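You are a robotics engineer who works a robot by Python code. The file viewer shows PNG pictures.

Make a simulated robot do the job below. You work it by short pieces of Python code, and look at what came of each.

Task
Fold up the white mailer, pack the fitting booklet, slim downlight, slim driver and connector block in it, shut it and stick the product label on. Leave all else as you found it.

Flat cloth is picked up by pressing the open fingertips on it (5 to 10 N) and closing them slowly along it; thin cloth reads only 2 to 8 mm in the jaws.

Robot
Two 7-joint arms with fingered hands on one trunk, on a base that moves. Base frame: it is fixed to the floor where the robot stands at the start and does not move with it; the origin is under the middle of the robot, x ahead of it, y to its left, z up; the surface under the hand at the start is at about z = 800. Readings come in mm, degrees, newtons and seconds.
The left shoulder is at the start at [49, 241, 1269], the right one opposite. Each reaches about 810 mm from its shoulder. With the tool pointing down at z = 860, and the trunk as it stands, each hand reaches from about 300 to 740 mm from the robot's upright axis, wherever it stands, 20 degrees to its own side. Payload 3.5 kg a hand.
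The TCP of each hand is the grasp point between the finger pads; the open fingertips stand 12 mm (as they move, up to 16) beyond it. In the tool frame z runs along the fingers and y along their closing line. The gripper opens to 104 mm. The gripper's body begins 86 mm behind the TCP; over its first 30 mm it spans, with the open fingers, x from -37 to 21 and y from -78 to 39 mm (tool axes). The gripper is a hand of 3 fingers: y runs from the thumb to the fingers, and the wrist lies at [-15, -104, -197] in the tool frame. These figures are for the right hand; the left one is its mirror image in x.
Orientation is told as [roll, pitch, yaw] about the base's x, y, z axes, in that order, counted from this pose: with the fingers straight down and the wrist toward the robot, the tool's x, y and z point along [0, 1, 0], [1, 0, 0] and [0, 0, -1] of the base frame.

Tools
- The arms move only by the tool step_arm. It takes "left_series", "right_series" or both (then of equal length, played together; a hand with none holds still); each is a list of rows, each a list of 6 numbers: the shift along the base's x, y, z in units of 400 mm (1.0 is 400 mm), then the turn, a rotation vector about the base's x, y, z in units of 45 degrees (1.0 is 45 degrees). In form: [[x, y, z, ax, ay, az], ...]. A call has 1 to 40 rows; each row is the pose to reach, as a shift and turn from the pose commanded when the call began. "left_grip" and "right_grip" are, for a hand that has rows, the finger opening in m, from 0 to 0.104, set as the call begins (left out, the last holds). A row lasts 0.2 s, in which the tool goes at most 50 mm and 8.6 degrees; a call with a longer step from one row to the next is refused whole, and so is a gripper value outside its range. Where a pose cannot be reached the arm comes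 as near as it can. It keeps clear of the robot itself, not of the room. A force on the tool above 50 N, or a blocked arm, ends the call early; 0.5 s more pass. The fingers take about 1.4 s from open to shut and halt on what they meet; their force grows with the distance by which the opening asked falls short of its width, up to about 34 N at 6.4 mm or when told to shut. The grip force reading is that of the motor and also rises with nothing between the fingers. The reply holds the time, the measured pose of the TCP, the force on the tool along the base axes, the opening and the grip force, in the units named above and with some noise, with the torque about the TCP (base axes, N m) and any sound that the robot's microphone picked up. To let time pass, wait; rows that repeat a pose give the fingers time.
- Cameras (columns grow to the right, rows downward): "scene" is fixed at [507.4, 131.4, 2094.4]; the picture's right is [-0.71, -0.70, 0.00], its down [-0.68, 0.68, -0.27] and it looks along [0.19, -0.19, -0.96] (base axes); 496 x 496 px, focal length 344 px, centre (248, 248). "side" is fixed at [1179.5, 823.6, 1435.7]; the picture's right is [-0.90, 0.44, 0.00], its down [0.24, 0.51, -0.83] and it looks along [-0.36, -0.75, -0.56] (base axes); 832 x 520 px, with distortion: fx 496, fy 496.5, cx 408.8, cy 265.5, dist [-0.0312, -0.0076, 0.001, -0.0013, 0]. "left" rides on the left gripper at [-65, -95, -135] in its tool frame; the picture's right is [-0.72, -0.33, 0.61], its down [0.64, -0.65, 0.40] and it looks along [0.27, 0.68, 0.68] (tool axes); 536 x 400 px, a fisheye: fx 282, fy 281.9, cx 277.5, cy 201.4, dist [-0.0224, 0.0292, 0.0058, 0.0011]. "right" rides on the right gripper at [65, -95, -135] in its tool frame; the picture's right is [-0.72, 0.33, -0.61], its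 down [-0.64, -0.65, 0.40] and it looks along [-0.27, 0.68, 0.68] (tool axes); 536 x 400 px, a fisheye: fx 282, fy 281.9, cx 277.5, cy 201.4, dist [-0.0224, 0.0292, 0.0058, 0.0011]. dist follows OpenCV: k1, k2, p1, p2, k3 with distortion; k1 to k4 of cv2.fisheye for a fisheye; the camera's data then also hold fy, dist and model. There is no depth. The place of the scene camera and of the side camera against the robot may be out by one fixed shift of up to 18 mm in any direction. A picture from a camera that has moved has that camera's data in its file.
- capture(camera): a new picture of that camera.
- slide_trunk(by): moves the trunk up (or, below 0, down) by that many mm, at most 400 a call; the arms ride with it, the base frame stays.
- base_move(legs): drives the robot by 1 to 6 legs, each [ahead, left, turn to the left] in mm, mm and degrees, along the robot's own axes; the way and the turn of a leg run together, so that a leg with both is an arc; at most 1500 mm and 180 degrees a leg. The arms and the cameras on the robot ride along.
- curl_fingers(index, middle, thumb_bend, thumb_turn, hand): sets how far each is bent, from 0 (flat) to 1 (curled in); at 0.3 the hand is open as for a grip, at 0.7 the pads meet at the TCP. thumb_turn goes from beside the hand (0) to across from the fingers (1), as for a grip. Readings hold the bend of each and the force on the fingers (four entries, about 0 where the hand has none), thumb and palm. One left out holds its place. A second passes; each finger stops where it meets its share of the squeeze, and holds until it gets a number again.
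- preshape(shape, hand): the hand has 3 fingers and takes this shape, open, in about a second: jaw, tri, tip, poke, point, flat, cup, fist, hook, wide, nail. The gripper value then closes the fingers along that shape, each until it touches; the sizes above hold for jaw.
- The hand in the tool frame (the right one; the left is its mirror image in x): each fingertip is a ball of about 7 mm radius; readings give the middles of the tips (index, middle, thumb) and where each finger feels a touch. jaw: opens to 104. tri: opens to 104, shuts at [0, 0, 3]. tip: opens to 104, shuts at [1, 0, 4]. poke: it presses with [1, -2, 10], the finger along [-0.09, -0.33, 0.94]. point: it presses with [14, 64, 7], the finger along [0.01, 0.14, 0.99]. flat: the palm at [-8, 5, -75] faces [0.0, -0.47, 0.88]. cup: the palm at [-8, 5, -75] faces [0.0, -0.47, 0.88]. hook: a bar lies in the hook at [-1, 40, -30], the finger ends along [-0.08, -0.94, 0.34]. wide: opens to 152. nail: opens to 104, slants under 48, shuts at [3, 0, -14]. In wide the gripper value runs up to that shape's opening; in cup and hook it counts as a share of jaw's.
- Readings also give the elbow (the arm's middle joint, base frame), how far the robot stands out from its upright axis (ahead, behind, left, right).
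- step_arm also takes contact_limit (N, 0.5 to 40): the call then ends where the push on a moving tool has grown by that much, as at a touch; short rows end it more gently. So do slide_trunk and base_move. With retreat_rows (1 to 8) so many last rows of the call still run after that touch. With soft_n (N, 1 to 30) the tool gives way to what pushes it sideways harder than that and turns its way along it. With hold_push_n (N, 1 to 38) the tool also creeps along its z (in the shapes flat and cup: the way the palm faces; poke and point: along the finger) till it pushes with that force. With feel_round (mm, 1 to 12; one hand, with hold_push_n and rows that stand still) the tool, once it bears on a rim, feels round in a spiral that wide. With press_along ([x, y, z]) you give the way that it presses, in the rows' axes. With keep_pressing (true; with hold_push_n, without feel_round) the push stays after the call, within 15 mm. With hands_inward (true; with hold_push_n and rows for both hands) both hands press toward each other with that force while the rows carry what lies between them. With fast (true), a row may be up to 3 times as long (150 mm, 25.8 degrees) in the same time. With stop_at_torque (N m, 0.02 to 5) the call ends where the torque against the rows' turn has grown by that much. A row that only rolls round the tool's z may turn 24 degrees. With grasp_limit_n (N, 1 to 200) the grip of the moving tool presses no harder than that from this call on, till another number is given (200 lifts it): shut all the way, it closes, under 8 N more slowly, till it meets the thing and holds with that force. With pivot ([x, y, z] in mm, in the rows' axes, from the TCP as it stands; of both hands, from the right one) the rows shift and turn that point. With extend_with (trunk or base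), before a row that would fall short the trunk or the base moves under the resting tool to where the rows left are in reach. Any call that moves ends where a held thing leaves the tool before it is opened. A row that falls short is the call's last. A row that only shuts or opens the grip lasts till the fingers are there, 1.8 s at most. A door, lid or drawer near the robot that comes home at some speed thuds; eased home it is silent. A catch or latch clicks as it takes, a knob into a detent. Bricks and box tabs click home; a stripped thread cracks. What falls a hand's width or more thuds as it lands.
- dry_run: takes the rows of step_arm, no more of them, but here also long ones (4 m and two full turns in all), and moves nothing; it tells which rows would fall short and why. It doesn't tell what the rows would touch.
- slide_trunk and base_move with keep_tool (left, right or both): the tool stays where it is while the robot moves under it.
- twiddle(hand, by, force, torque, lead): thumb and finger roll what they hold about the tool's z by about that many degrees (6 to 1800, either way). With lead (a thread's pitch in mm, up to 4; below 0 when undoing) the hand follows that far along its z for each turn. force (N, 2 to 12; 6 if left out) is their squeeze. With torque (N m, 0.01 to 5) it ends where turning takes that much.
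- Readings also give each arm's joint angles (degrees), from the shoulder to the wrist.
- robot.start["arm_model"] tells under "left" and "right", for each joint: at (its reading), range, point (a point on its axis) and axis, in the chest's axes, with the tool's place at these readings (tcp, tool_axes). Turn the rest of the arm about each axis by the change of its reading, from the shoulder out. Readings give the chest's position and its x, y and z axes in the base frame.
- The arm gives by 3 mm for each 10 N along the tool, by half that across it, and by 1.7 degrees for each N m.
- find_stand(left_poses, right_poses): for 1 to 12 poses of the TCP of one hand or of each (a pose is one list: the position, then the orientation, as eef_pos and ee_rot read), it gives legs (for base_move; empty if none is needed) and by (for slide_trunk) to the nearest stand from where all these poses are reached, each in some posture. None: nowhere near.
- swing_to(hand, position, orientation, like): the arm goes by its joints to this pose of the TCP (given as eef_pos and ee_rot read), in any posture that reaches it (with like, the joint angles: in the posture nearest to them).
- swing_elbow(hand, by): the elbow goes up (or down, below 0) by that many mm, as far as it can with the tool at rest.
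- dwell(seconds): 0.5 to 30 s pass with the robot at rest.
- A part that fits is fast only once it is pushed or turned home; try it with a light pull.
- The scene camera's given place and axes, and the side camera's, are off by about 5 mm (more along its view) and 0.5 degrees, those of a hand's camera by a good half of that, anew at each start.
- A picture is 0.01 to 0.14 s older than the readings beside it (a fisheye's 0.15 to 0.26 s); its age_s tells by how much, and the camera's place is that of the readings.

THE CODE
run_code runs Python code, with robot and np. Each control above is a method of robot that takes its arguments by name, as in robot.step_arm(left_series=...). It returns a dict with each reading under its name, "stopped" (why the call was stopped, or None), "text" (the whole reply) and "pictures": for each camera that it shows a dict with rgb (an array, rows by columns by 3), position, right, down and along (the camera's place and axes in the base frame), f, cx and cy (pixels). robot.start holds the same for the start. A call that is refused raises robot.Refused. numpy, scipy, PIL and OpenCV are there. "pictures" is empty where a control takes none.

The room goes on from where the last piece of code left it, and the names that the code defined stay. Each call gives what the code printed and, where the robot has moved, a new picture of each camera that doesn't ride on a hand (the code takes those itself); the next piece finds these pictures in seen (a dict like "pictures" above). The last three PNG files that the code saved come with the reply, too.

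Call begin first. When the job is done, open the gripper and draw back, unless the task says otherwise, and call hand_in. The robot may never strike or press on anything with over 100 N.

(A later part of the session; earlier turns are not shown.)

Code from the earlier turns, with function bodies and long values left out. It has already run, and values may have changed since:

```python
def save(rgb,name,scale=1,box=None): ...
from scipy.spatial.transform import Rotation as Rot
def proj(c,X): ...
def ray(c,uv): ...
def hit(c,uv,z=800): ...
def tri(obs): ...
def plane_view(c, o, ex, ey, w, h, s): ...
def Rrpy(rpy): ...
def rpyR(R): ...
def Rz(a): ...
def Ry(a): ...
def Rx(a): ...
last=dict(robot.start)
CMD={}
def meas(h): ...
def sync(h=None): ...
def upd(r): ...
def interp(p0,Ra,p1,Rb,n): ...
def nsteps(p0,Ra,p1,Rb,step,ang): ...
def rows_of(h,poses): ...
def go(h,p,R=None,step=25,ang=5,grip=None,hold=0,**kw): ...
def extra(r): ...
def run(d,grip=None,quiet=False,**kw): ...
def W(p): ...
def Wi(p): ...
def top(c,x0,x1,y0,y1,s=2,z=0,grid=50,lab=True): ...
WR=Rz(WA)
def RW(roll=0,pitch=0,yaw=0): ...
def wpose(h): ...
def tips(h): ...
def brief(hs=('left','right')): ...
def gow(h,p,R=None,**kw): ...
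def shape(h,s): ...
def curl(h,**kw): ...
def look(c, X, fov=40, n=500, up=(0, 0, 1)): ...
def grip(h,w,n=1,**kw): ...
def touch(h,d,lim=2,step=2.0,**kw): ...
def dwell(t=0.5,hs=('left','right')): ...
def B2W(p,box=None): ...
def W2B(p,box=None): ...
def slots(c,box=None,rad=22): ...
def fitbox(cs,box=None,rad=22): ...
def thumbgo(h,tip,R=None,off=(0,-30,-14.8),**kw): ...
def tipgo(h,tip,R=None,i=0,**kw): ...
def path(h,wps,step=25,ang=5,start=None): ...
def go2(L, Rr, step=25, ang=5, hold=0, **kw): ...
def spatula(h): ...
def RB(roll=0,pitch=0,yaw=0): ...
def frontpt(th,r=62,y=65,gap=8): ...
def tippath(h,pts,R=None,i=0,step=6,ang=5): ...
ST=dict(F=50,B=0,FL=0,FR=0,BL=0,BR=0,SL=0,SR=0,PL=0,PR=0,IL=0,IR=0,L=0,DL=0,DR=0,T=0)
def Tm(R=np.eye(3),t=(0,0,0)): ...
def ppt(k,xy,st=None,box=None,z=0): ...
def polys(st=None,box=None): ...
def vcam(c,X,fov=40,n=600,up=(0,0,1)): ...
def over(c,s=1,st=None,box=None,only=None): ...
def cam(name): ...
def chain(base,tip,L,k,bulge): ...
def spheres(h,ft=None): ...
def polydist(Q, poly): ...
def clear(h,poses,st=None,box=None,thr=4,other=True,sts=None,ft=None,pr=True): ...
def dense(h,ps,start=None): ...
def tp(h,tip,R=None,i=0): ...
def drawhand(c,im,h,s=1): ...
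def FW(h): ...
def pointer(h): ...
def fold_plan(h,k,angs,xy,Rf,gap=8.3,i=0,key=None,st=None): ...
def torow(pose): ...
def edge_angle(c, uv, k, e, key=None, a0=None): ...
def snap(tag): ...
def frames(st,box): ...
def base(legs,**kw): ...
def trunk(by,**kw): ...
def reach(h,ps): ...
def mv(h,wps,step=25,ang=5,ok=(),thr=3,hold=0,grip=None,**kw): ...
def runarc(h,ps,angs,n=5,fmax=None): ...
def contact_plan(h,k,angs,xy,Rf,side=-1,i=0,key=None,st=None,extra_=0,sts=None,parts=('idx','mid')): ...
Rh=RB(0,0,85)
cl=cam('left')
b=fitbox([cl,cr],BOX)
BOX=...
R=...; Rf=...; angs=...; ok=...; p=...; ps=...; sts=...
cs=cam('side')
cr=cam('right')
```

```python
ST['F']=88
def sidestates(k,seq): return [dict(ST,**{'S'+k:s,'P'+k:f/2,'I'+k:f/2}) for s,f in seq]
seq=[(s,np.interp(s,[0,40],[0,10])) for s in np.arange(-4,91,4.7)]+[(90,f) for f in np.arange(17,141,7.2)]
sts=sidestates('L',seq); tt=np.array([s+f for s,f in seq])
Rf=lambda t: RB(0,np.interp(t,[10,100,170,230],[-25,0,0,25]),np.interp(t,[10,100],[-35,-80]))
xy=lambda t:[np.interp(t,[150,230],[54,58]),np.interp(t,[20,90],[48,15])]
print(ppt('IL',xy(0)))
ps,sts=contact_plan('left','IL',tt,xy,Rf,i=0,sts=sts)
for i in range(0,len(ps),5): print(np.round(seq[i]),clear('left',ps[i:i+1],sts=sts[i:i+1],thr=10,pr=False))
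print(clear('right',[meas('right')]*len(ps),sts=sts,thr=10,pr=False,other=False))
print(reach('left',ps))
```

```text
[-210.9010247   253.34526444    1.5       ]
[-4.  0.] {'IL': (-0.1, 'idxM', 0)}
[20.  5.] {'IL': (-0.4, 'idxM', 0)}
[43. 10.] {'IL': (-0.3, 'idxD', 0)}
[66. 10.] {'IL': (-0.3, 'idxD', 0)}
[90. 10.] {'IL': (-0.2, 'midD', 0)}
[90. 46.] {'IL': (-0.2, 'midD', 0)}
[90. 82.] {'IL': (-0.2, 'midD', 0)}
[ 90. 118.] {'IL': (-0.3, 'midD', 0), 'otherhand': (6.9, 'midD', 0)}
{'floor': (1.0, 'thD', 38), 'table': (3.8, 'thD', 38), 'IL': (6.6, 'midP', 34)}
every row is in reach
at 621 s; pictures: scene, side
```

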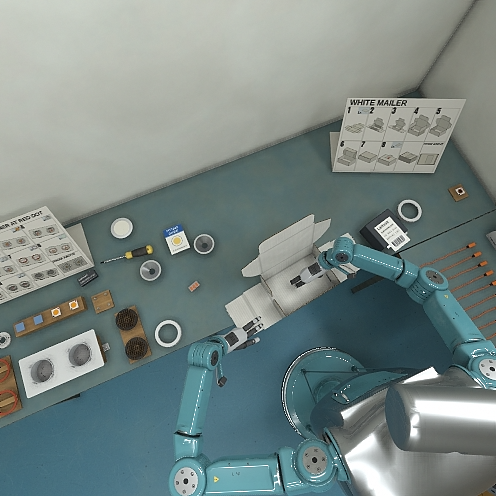

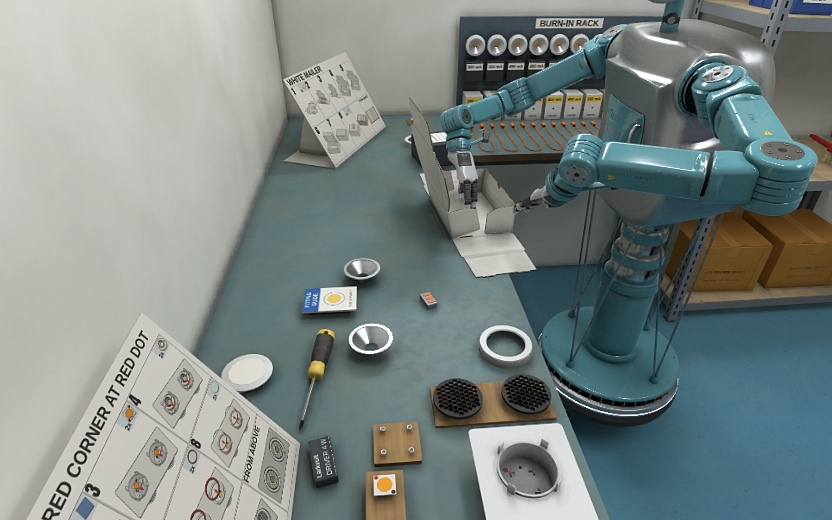

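```python
p,R=torow(ps[0]); back=np.array([-44,25,0])
mv('left',[(p+back+[0,0,90],R),(p+back,R),(p,R)],step=20,thr=2)
ok=runarc('left',ps[1:21],tt[1:21],4,4.5)
cs=cam('side');cr=cam('right')
save(np.hstack([over(vcam(cs,[-130,100,80],22,700),st=sts[20]),over(cr,1.75,st=sts[20])]),'a.png')
```

```text
left [-274.0, 298.2, -89.3] [-0.1, -25.0, -27.9] F [0.3, -0.2, 0.6] w 0.0 ff [0.0, 0.0, 0.1, 0.0, 0.1, 0.0] tips [[-210.9, 252.0, -25.9], [-191.2, 267.2, -26.3], [-265.2, 249.4, -23.6]]
18:0.7 42:1.1 62:0.8 81:0.9 100:0.7 [0.2 0.3 0.2] [-0.9 -1.2 20.6]
at 634 s; pictures: scene, side, a.png
```

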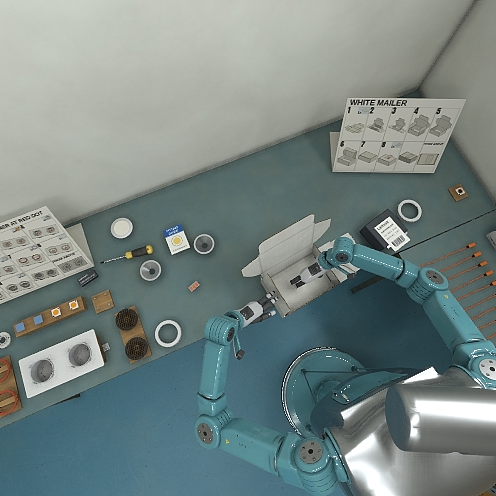

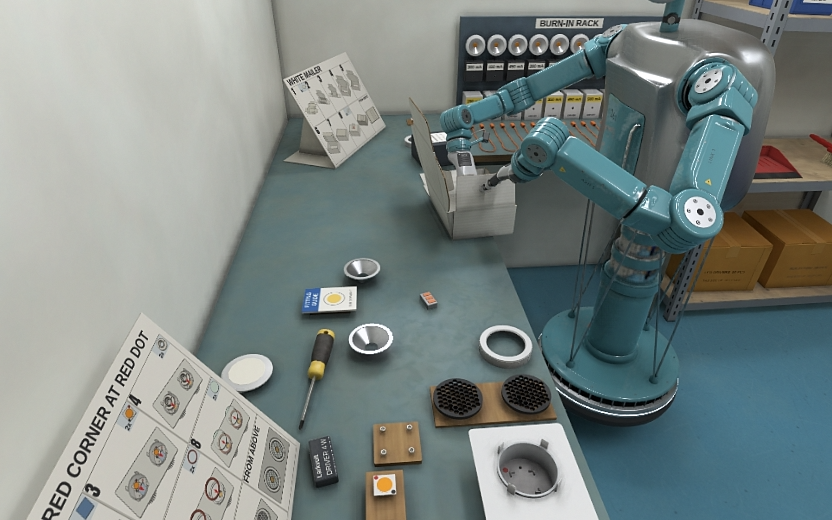

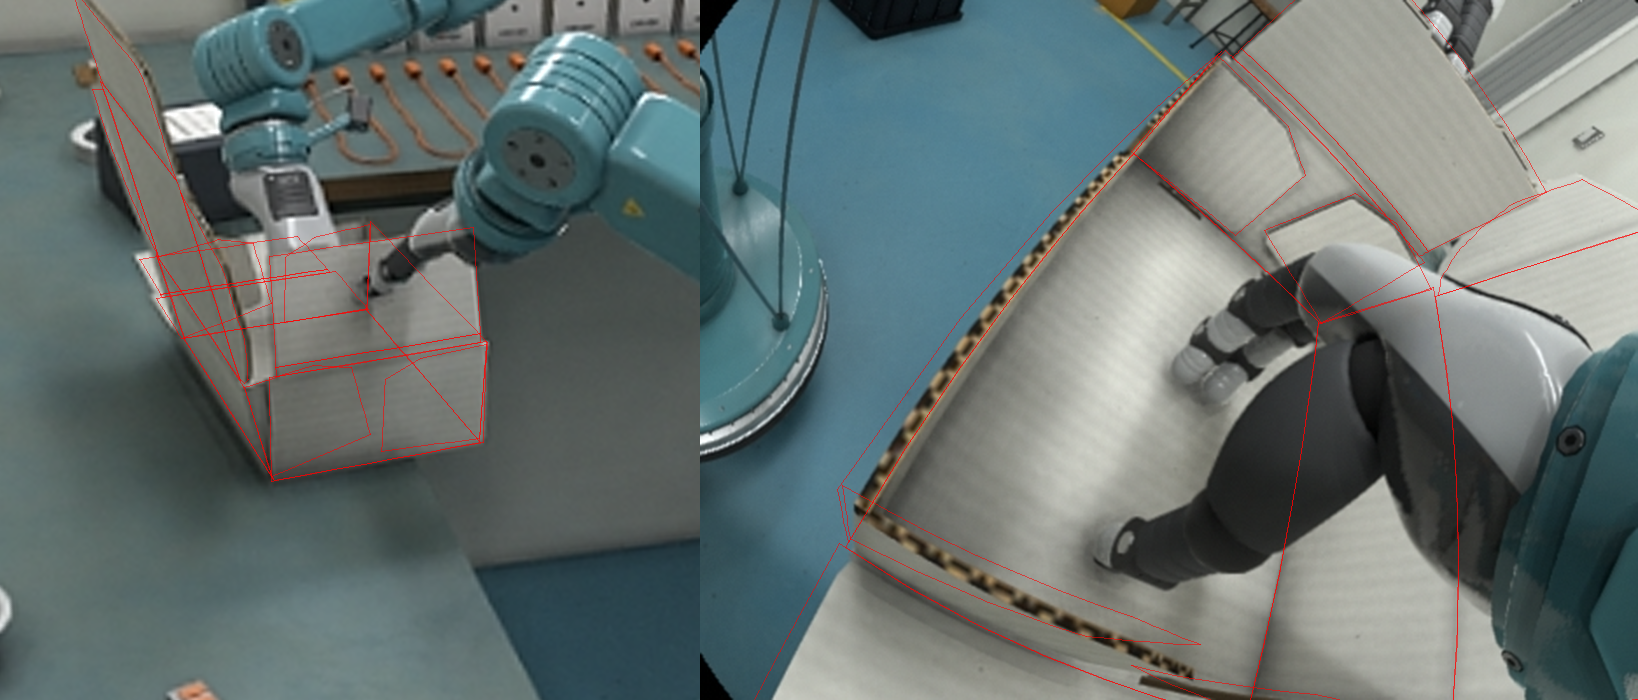

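```python
ok=runarc('left',ps[21:33],tt[21:33]-90,2,6)
cs=cam('side');cr=cam('right')
a1=over(cr,1.5,st=sts[32],only=['SL','IL','F','B','BL','FL'])
if ok: ok=runarc('left',ps[33:],tt[33:]-90,2,6)
cs=cam('side');cr=cam('right')
save(np.hstack([a1,over(cr,1.5,st=sts[-1],only=['SL','IL','F','B','BL','FL'])]),'a.png'); save(over(vcam(cs,[-130,100,80],22,700),st=sts[-1]),'b.png')
```

```text
24:1.6 39:2.0 53:1.9 67:1.5 82:2.2 96:2.4 [-0.1  1.1  2.8] [-0.3 -0.6 20.5]
111:3.0 125:5.2 139:9.3 ABORT [2.3, 9.3, 0.0, 0.0, 0.1, 0.0] [-0.8 -0.2 12.5] [ 0.8 -0.7 20. ]
at 642 s; pictures: scene, side, a.png, b.png
```

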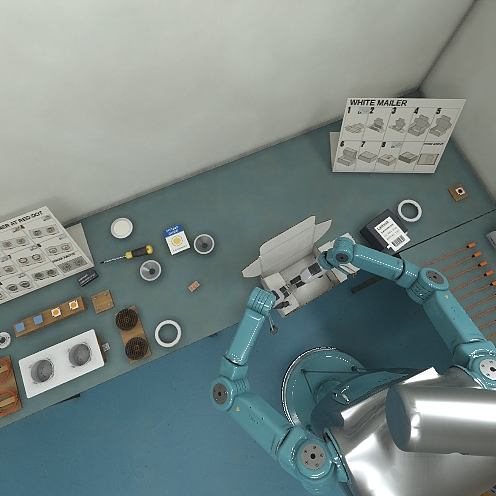

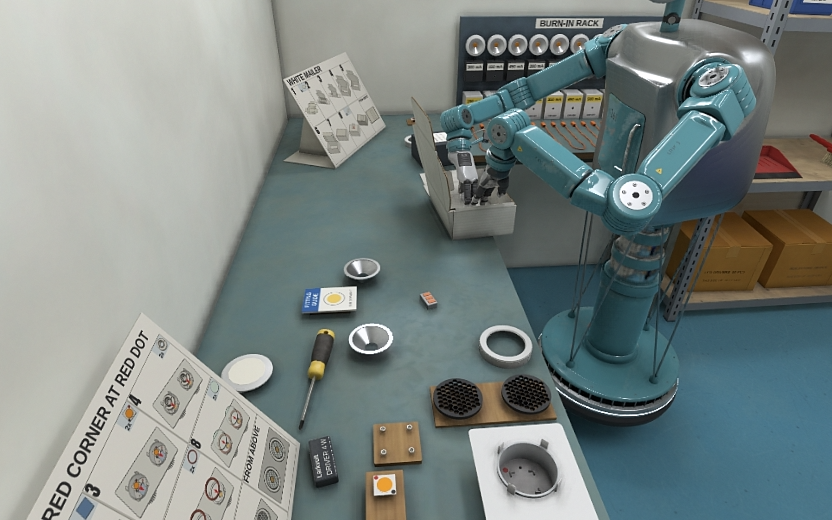

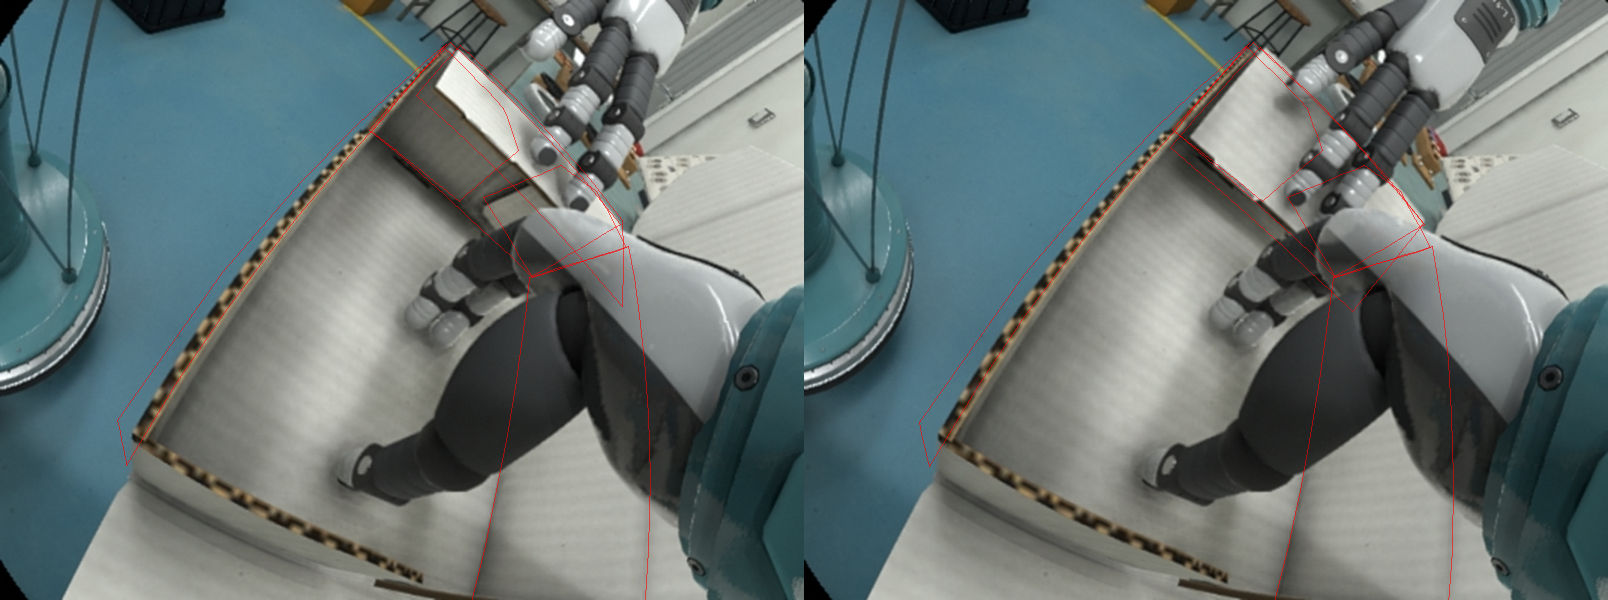

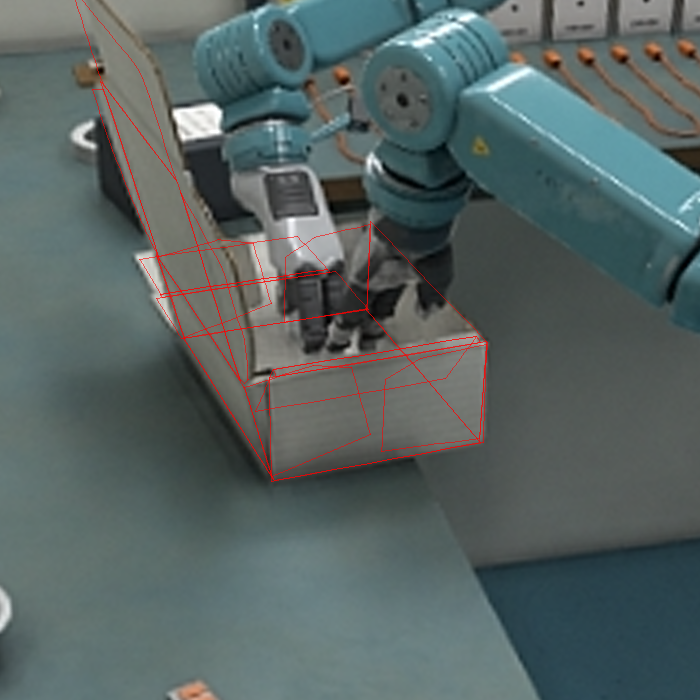

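```python
cl=cam('left'); upd(robot.dwell(seconds=1)); brief()
save(np.hstack([vcam(cr,B2W([0,85,55]),55,750)['rgb'],vcam(cl,B2W([-20,95,60]),75,750)['rgb']]),'a.png')
save(vcam(cam('scene'),[-130,60,60],12,600,(1,0,0))['rgb'],'b.png')
```

```text
left [-171.0, 158.2, 73.0] [0.6, 21.7, -73.2] F [1.3, -5.8, 13.0] w 96.0 ff [1.4, 11.8, 0.1, 0.0, 0.0, 0.0] tips [[-153.4, 61.2, 60.3], [-129.9, 57.9, 54.1], [-189.1, 81.0, 95.3]]
  right [-129.8, -28.1, 14.3] [-0.2, -0.3, 92.5] F [1.1, -0.3, 19.6] w 65.6 ff [7.5, 1.3, 0.0, 0.0, 11.5, 0.1] tips [[-137.9, 11.2, 10.6], [-120.7, 13.1, 11.2], [-128.3, -69.7, 12.1]]
at 643 s; pictures: scene, side, a.png, b.png
```

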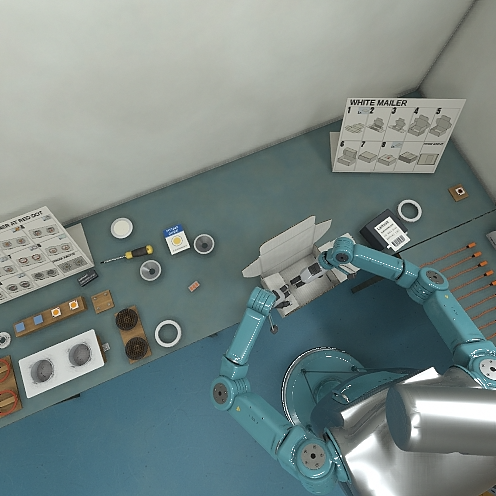

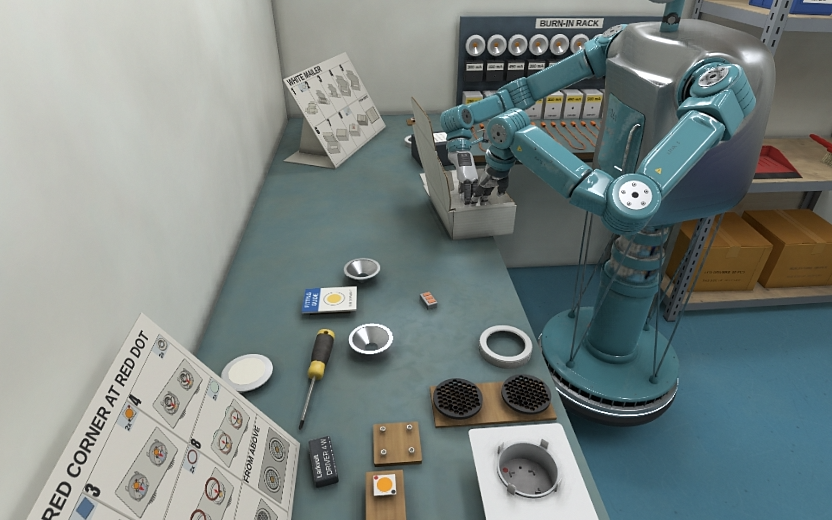

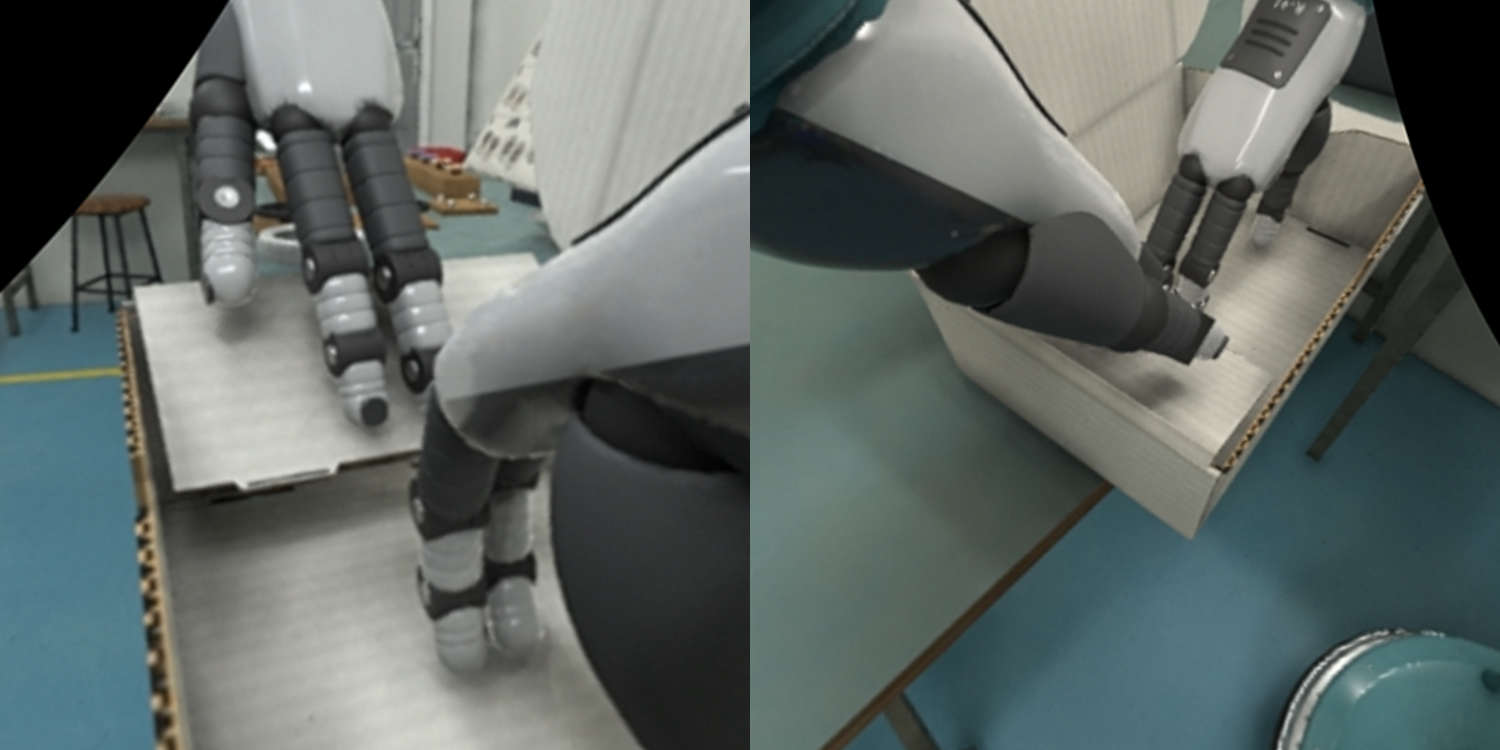

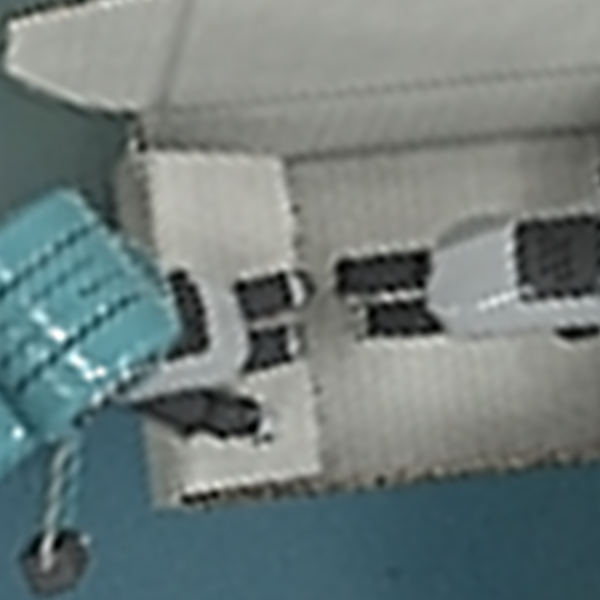

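```python
ST.update(SL=90,PL=62,IL=63,B=80,F=90,BL=96,BR=90,FR=92)
p=Wi(CMD['right'][0]); gow('right',p+[0,0,22],step=4,quiet=True)
mv('right',[(B2W([-3,-42,60]),None),(B2W([-3,-60,110]),None),(B2W([10,-113,125]),RB(0,0,80))],step=15)
grip('right',44,2); brief(['left'])
cr=cam('right'); save(over(cr,2),'a.png')
```

```text
right [-107.7, -105.5, 124.6] [0.0, -0.4, 87.2] F [0.8, -0.0, 1.2] w 68.6 ff [0.0, 0.0, 0.0, 0.0, 0.0, 0.0] tips [[-112.2, -63.6, 120.5], [-94.9, -64.8, 121.6], [-110.6, -148.3, 120.9]]
  left [-170.5, 160.5, 70.9] [0.5, 22.2, -73.0] F [-0.6, -0.9, 11.1] w 96.0 ff [0.0, 10.1, 0.0, 0.0, 0.0, 0.0] tips [[-153.1, 61.9, 59.3], [-129.7, 61.7, 49.0], [-188.2, 83.1, 92.7]]
at 650 s; pictures: scene, side, a.png
```

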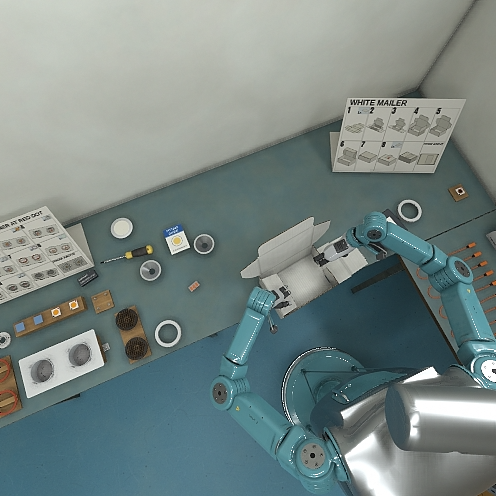

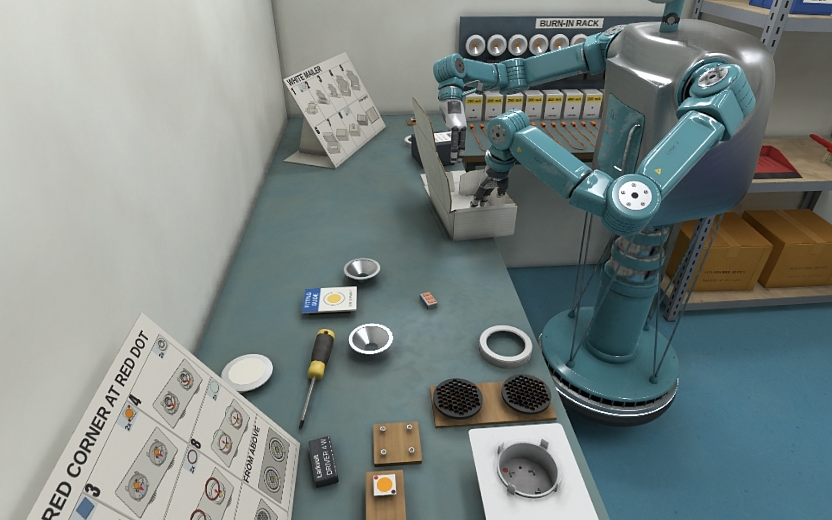

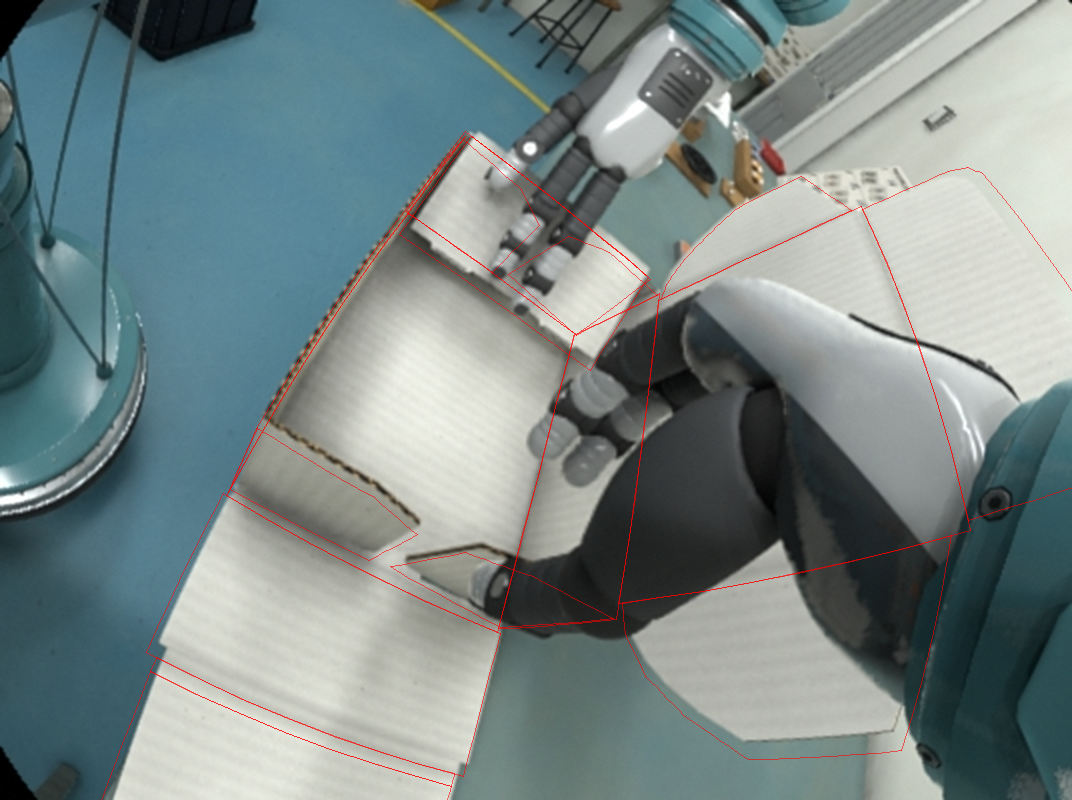

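```python
BOX=np.array([-131,8.5,7.5]); ST['B']=79
q=ppt('BR',[44,52]); print(W2B(q))
Rp=RB(0,0,86)
mv('right',[(q+[0,0,50],Rp),(q,Rp)],step=12)
grip('right',0,2,grasp_limit_n=14); brief()
def about(pose,o,axis,a):
    Rm=Rot.from_rotvec(np.radians(a)*(WR@np.asarray(axis,float))).as_matrix(); o=W(o)
    return (o+Rm@(pose[0]-o),Rm@pose[1])
ay=Rz(BOX[2])@[0,-1,0]; p0=CMD['right']
for a in (3,6,9,11):
    run({'right':[about(p0,B2W([76.7,0,1.5]),ay,x) for x in (a-1.5,a)]},quiet=True); print(a,FW('right'),FW('left'),last['left_finger forces'][:2],tips('left')[1].round(1))
ST['B']=89
save(over(vcam(cam('side'),[-130,60,80],24,700)),'a.png'); save(over(cam('right'),1.4),'b.png')
```

```text
[  43.43047169 -113.3          60.94020934]
  right [-74.2, -97.9, 60.8] [0.1, -0.1, 93.3] F [-0.6, -0.2, 0.7] w 42.1 ff [0.0, 0.0, 0.0, 0.0, 0.1, 0.1] tips [[-82.0, -71.3, 58.0], [-66.1, -68.3, 57.1], [-72.3, -128.0, 57.2]]
  left [-169.4, 160.4, 70.4] [0.4, 22.2, -73.1] F [0.8, -3.0, 11.0] w 0.2 ff [0.0, 10.3, 0.1, 0.0, 0.0, 0.0] tips [[-151.9, 63.0, 58.1], [-128.3, 62.6, 49.0], [-187.1, 83.1, 92.2]]
  right [-72.5, -96.8, 60.3] [0.1, -0.1, 93.4] F [0.2, -0.2, -0.9] w 0.2 ff [6.9, 5.9, 0.0, 0.1, 12.4, 0.1] tips [[-78.5, -91.8, 58.0], [-61.9, -88.8, 55.8], [-72.5, -103.0, 56.8]]
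3 [0.5 0.5 0.8] [-0.5 -3.1 10.9] [0.1, 10.2] [-128.9   62.8   47.5]
6 [2.4 0.7 2.6] [-0.  -2.1  9.7] [0.0, 9.6] [-129.8   62.4   46.6]
9 [ 2.5 -0.1  7.7] [ 0.1 -3.2  8.1] [0.1, 7.7] [-129.    65.1   46.5]
11 [0.3 0.9 8.2] [ 0.9 -4.2  3. ] [0.1, 5.4] [-132.2   66.4   42.4]
at 659 s; pictures: scene, side, a.png, b.png
```

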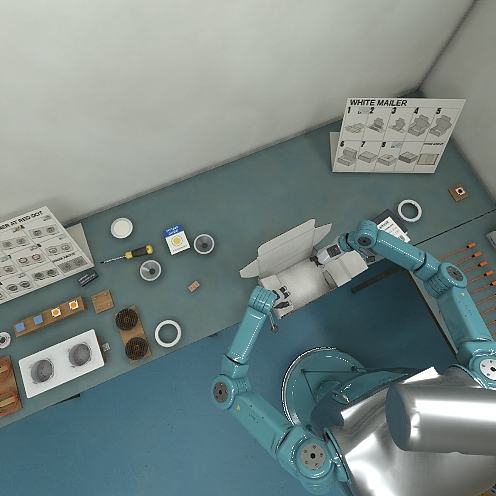

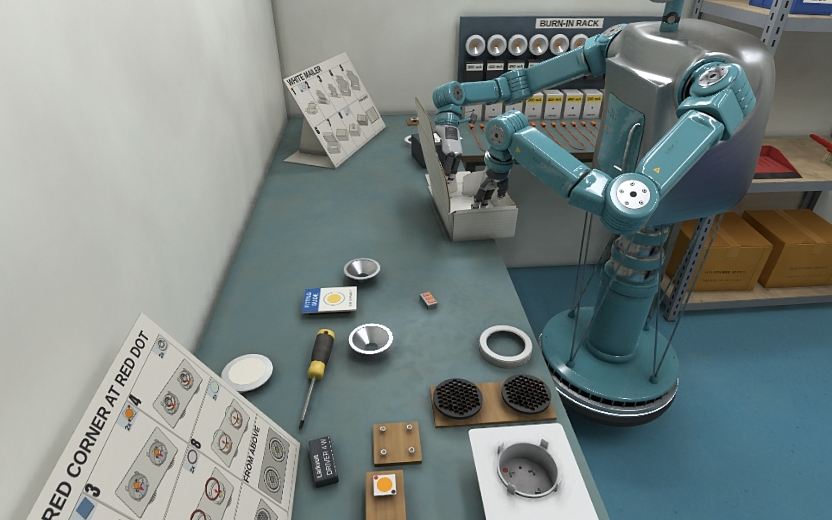

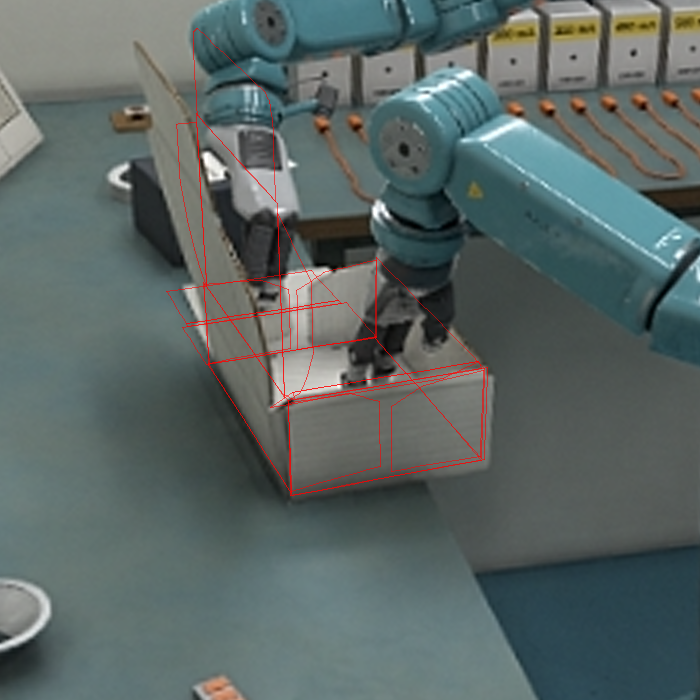

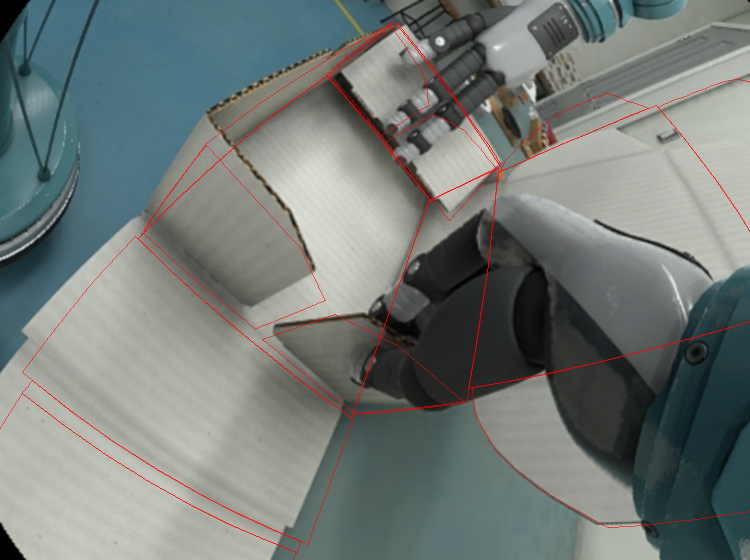

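```python
p=Wi(CMD['left'][0])
for dz in (12,24,36):
    gow('left',p+[0,-2,dz],step=4,quiet=True); print(dz,FW('right'),FW('left'),last['left_finger forces'][:2],tips('left')[1].round(1),wpose('right'))
BOX=np.array([-141,13,6.]); ST.update(PL=50,IL=50)
cr=cam('right')
save(over(vcam(cam('side'),[-130,60,80],24,700)),'a.png'); save(over(cr,1.6),'b.png')
```

```text
12 [-1.   1.7  2.4] [ 0.6 -1.4  1. ] [0.1, 0.4] [-131.    64.8   48.8] (array([-82.7, -97.7,  54.7]), array([-11. ,  -0.8,  93.6]))
24 [-0.7 -0.1  3. ] [0.4 0.1 0.6] [0.1, 0.1] [-131.8   66.    61.6] (array([-82.5, -97.9,  54.4]), array([-11.1,  -0.8,  93.6]))
36 [-0.5  0.9  2.3] [-1.4 -0.   0.4] [0.0, 0.0] [-131.3   66.4   72.1] (array([-82.5, -98. ,  54.2]), array([-11.1,  -0.8,  93.5]))
at 663 s; pictures: scene, side, a.png, b.png
```

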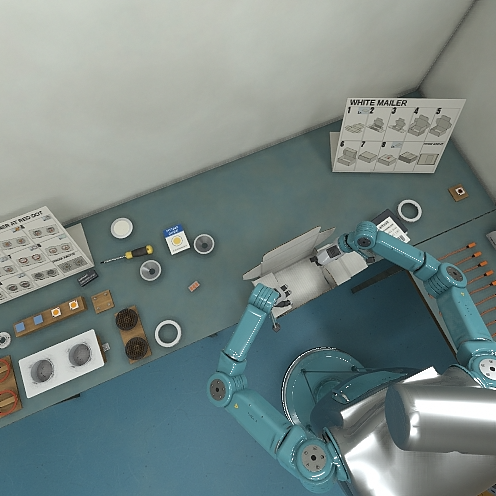

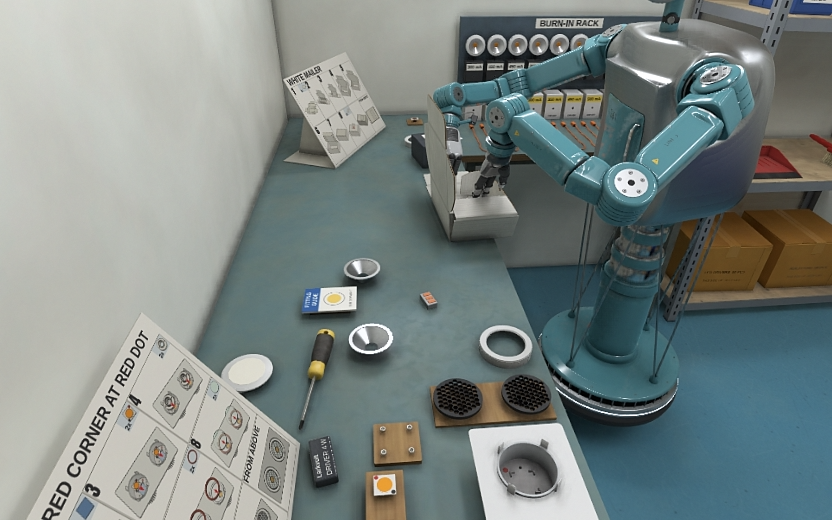

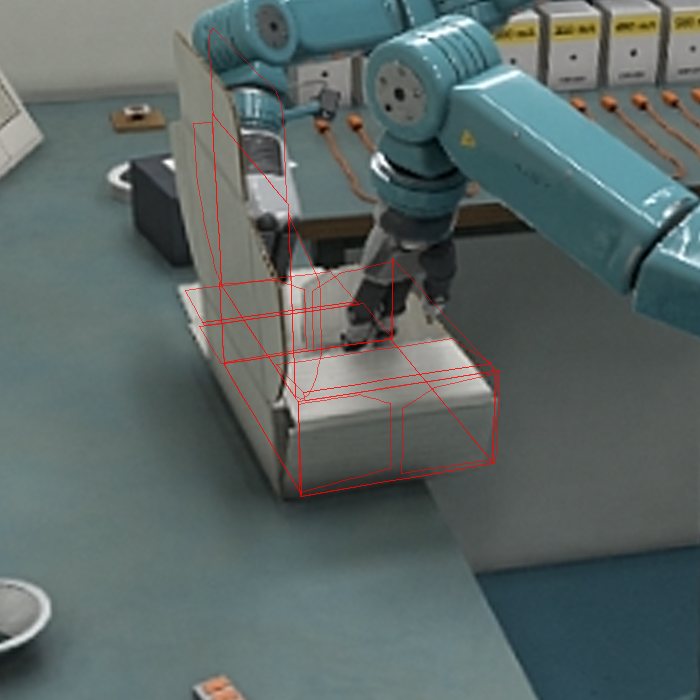

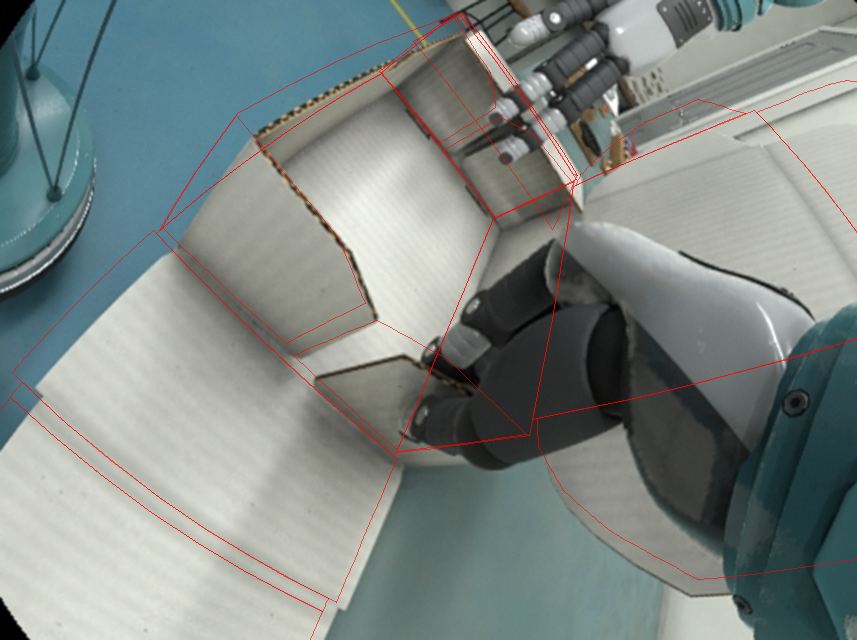

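```python
gow('left',Wi(CMD['left'][0])+[-4,-4,50],step=10,quiet=True)
BOX=np.array([-131,11,7.5]); ST.update(SL=66,PL=55,IL=55,B=89,BL=96)
p0=CMD['right']; q=about(p0,B2W([76.7,0,1.5]),ay,2.5); go('right',q[0]+[0,0,-2],q[1],step=1.5,hold=1)
mv('left',[(B2W([-10,190,150]),RB(0,0,-80))],ok=('otherhand',))
shape('left','jaw'); grip('left',104,2)
cl=cam('left');cr=cam('right'); b=fitbox([cl,cr],BOX,rad=14); print(b)
save(over(vcam(cam('side'),[-130,60,80],24,700)),'a.png'); save(over(cl,2),'b.png')
```

```text
right [-83.9, -98.3, 52.2] [-13.4, -1.3, 93.7] F [-1.9, 1.4, 1.8] w 0.2 ff [7.5, 7.0, 0.0, 0.0, 13.8, 0.0] tips [[-89.2, -93.2, 48.8], [-73.1, -90.1, 51.1], [-82.8, -104.8, 49.3]]
  left [-165.4, 198.4, 152.3] [0.2, -0.1, -72.5] F [-1.0, -0.5, 0.2] w 0.2 ff [0.0, 0.0, 0.0, 0.1, 0.0, 0.0] tips [[-147.6, 103.8, 178.2], [-125.0, 101.2, 171.6], [-186.2, 133.8, 198.8]]
[(2, [-75.1, -96.9]), (3, [-160.7, -101.9]), (0, [-91.7, 128.1])]
[-125.03057778   12.47749654    3.72256938]
at 669 s; pictures: scene, side, a.png, b.png
```

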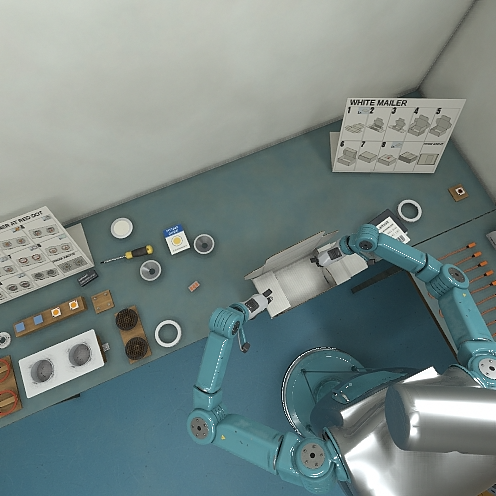

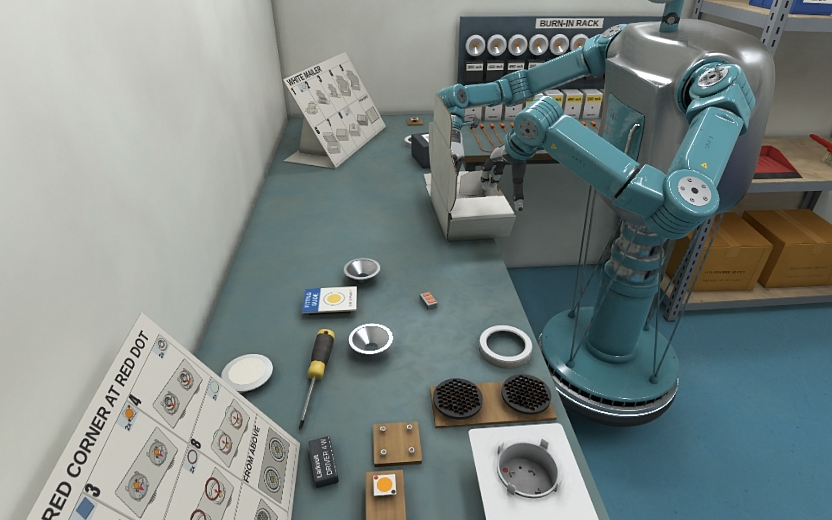

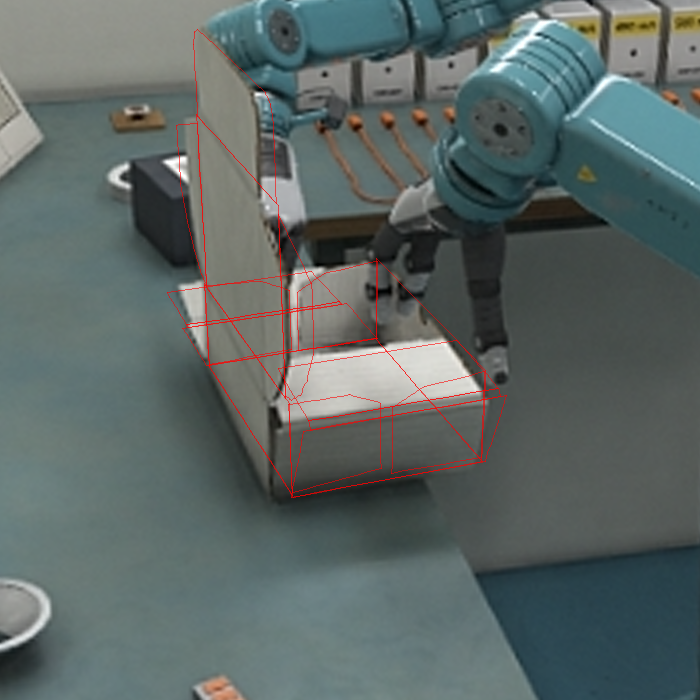

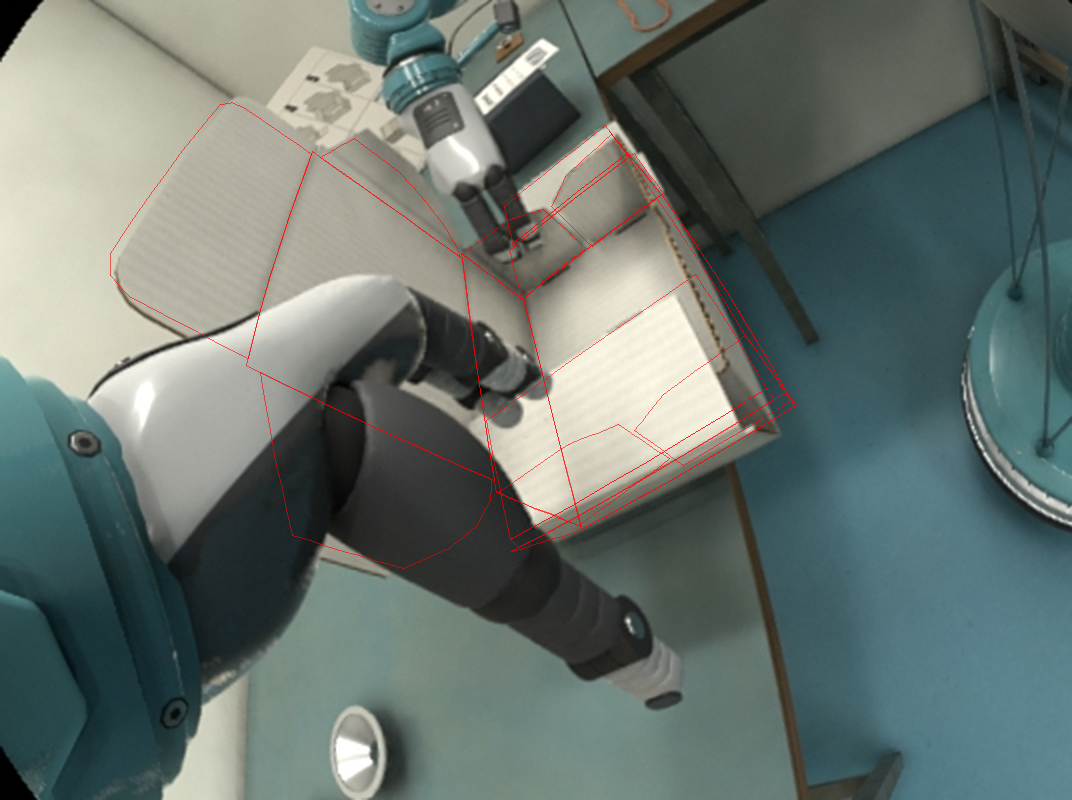

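```python
BOX=b
for i in range(4):
    gow('right',Wi(CMD['right'][0])+[-0.5,0,-2],step=2,hold=1,quiet=True); print(FW('right'),wpose('right')[0])
    if FW('right')[2]>6.5: break
cl=cam('left');cr=cam('right'); b=fitbox([cl,cr],BOX,rad=14); print(b)
if b is not None: BOX=b
ST.update(SL=68,PL=55,IL=55,B=91,F=90)
save(np.hstack([over(vcam(cam('side'),[-130,60,80],20,700)),over(vcam(cl,B2W([0,60,60]),60,700))]),'a.png'); save(over(cr,1.5),'b.png')
```

```text
[-0.9  0.8  4.6] [-85.7 -97.5  51. ]
[-2.6 -0.   6. ] [-85.8 -97.1  50.8]
[-1.2  0.2 10.4] [-87.2 -96.4  50.8]
[(3, [-163.1, -98.5])]
None
at 671 s; pictures: scene, side, a.png, b.png
```

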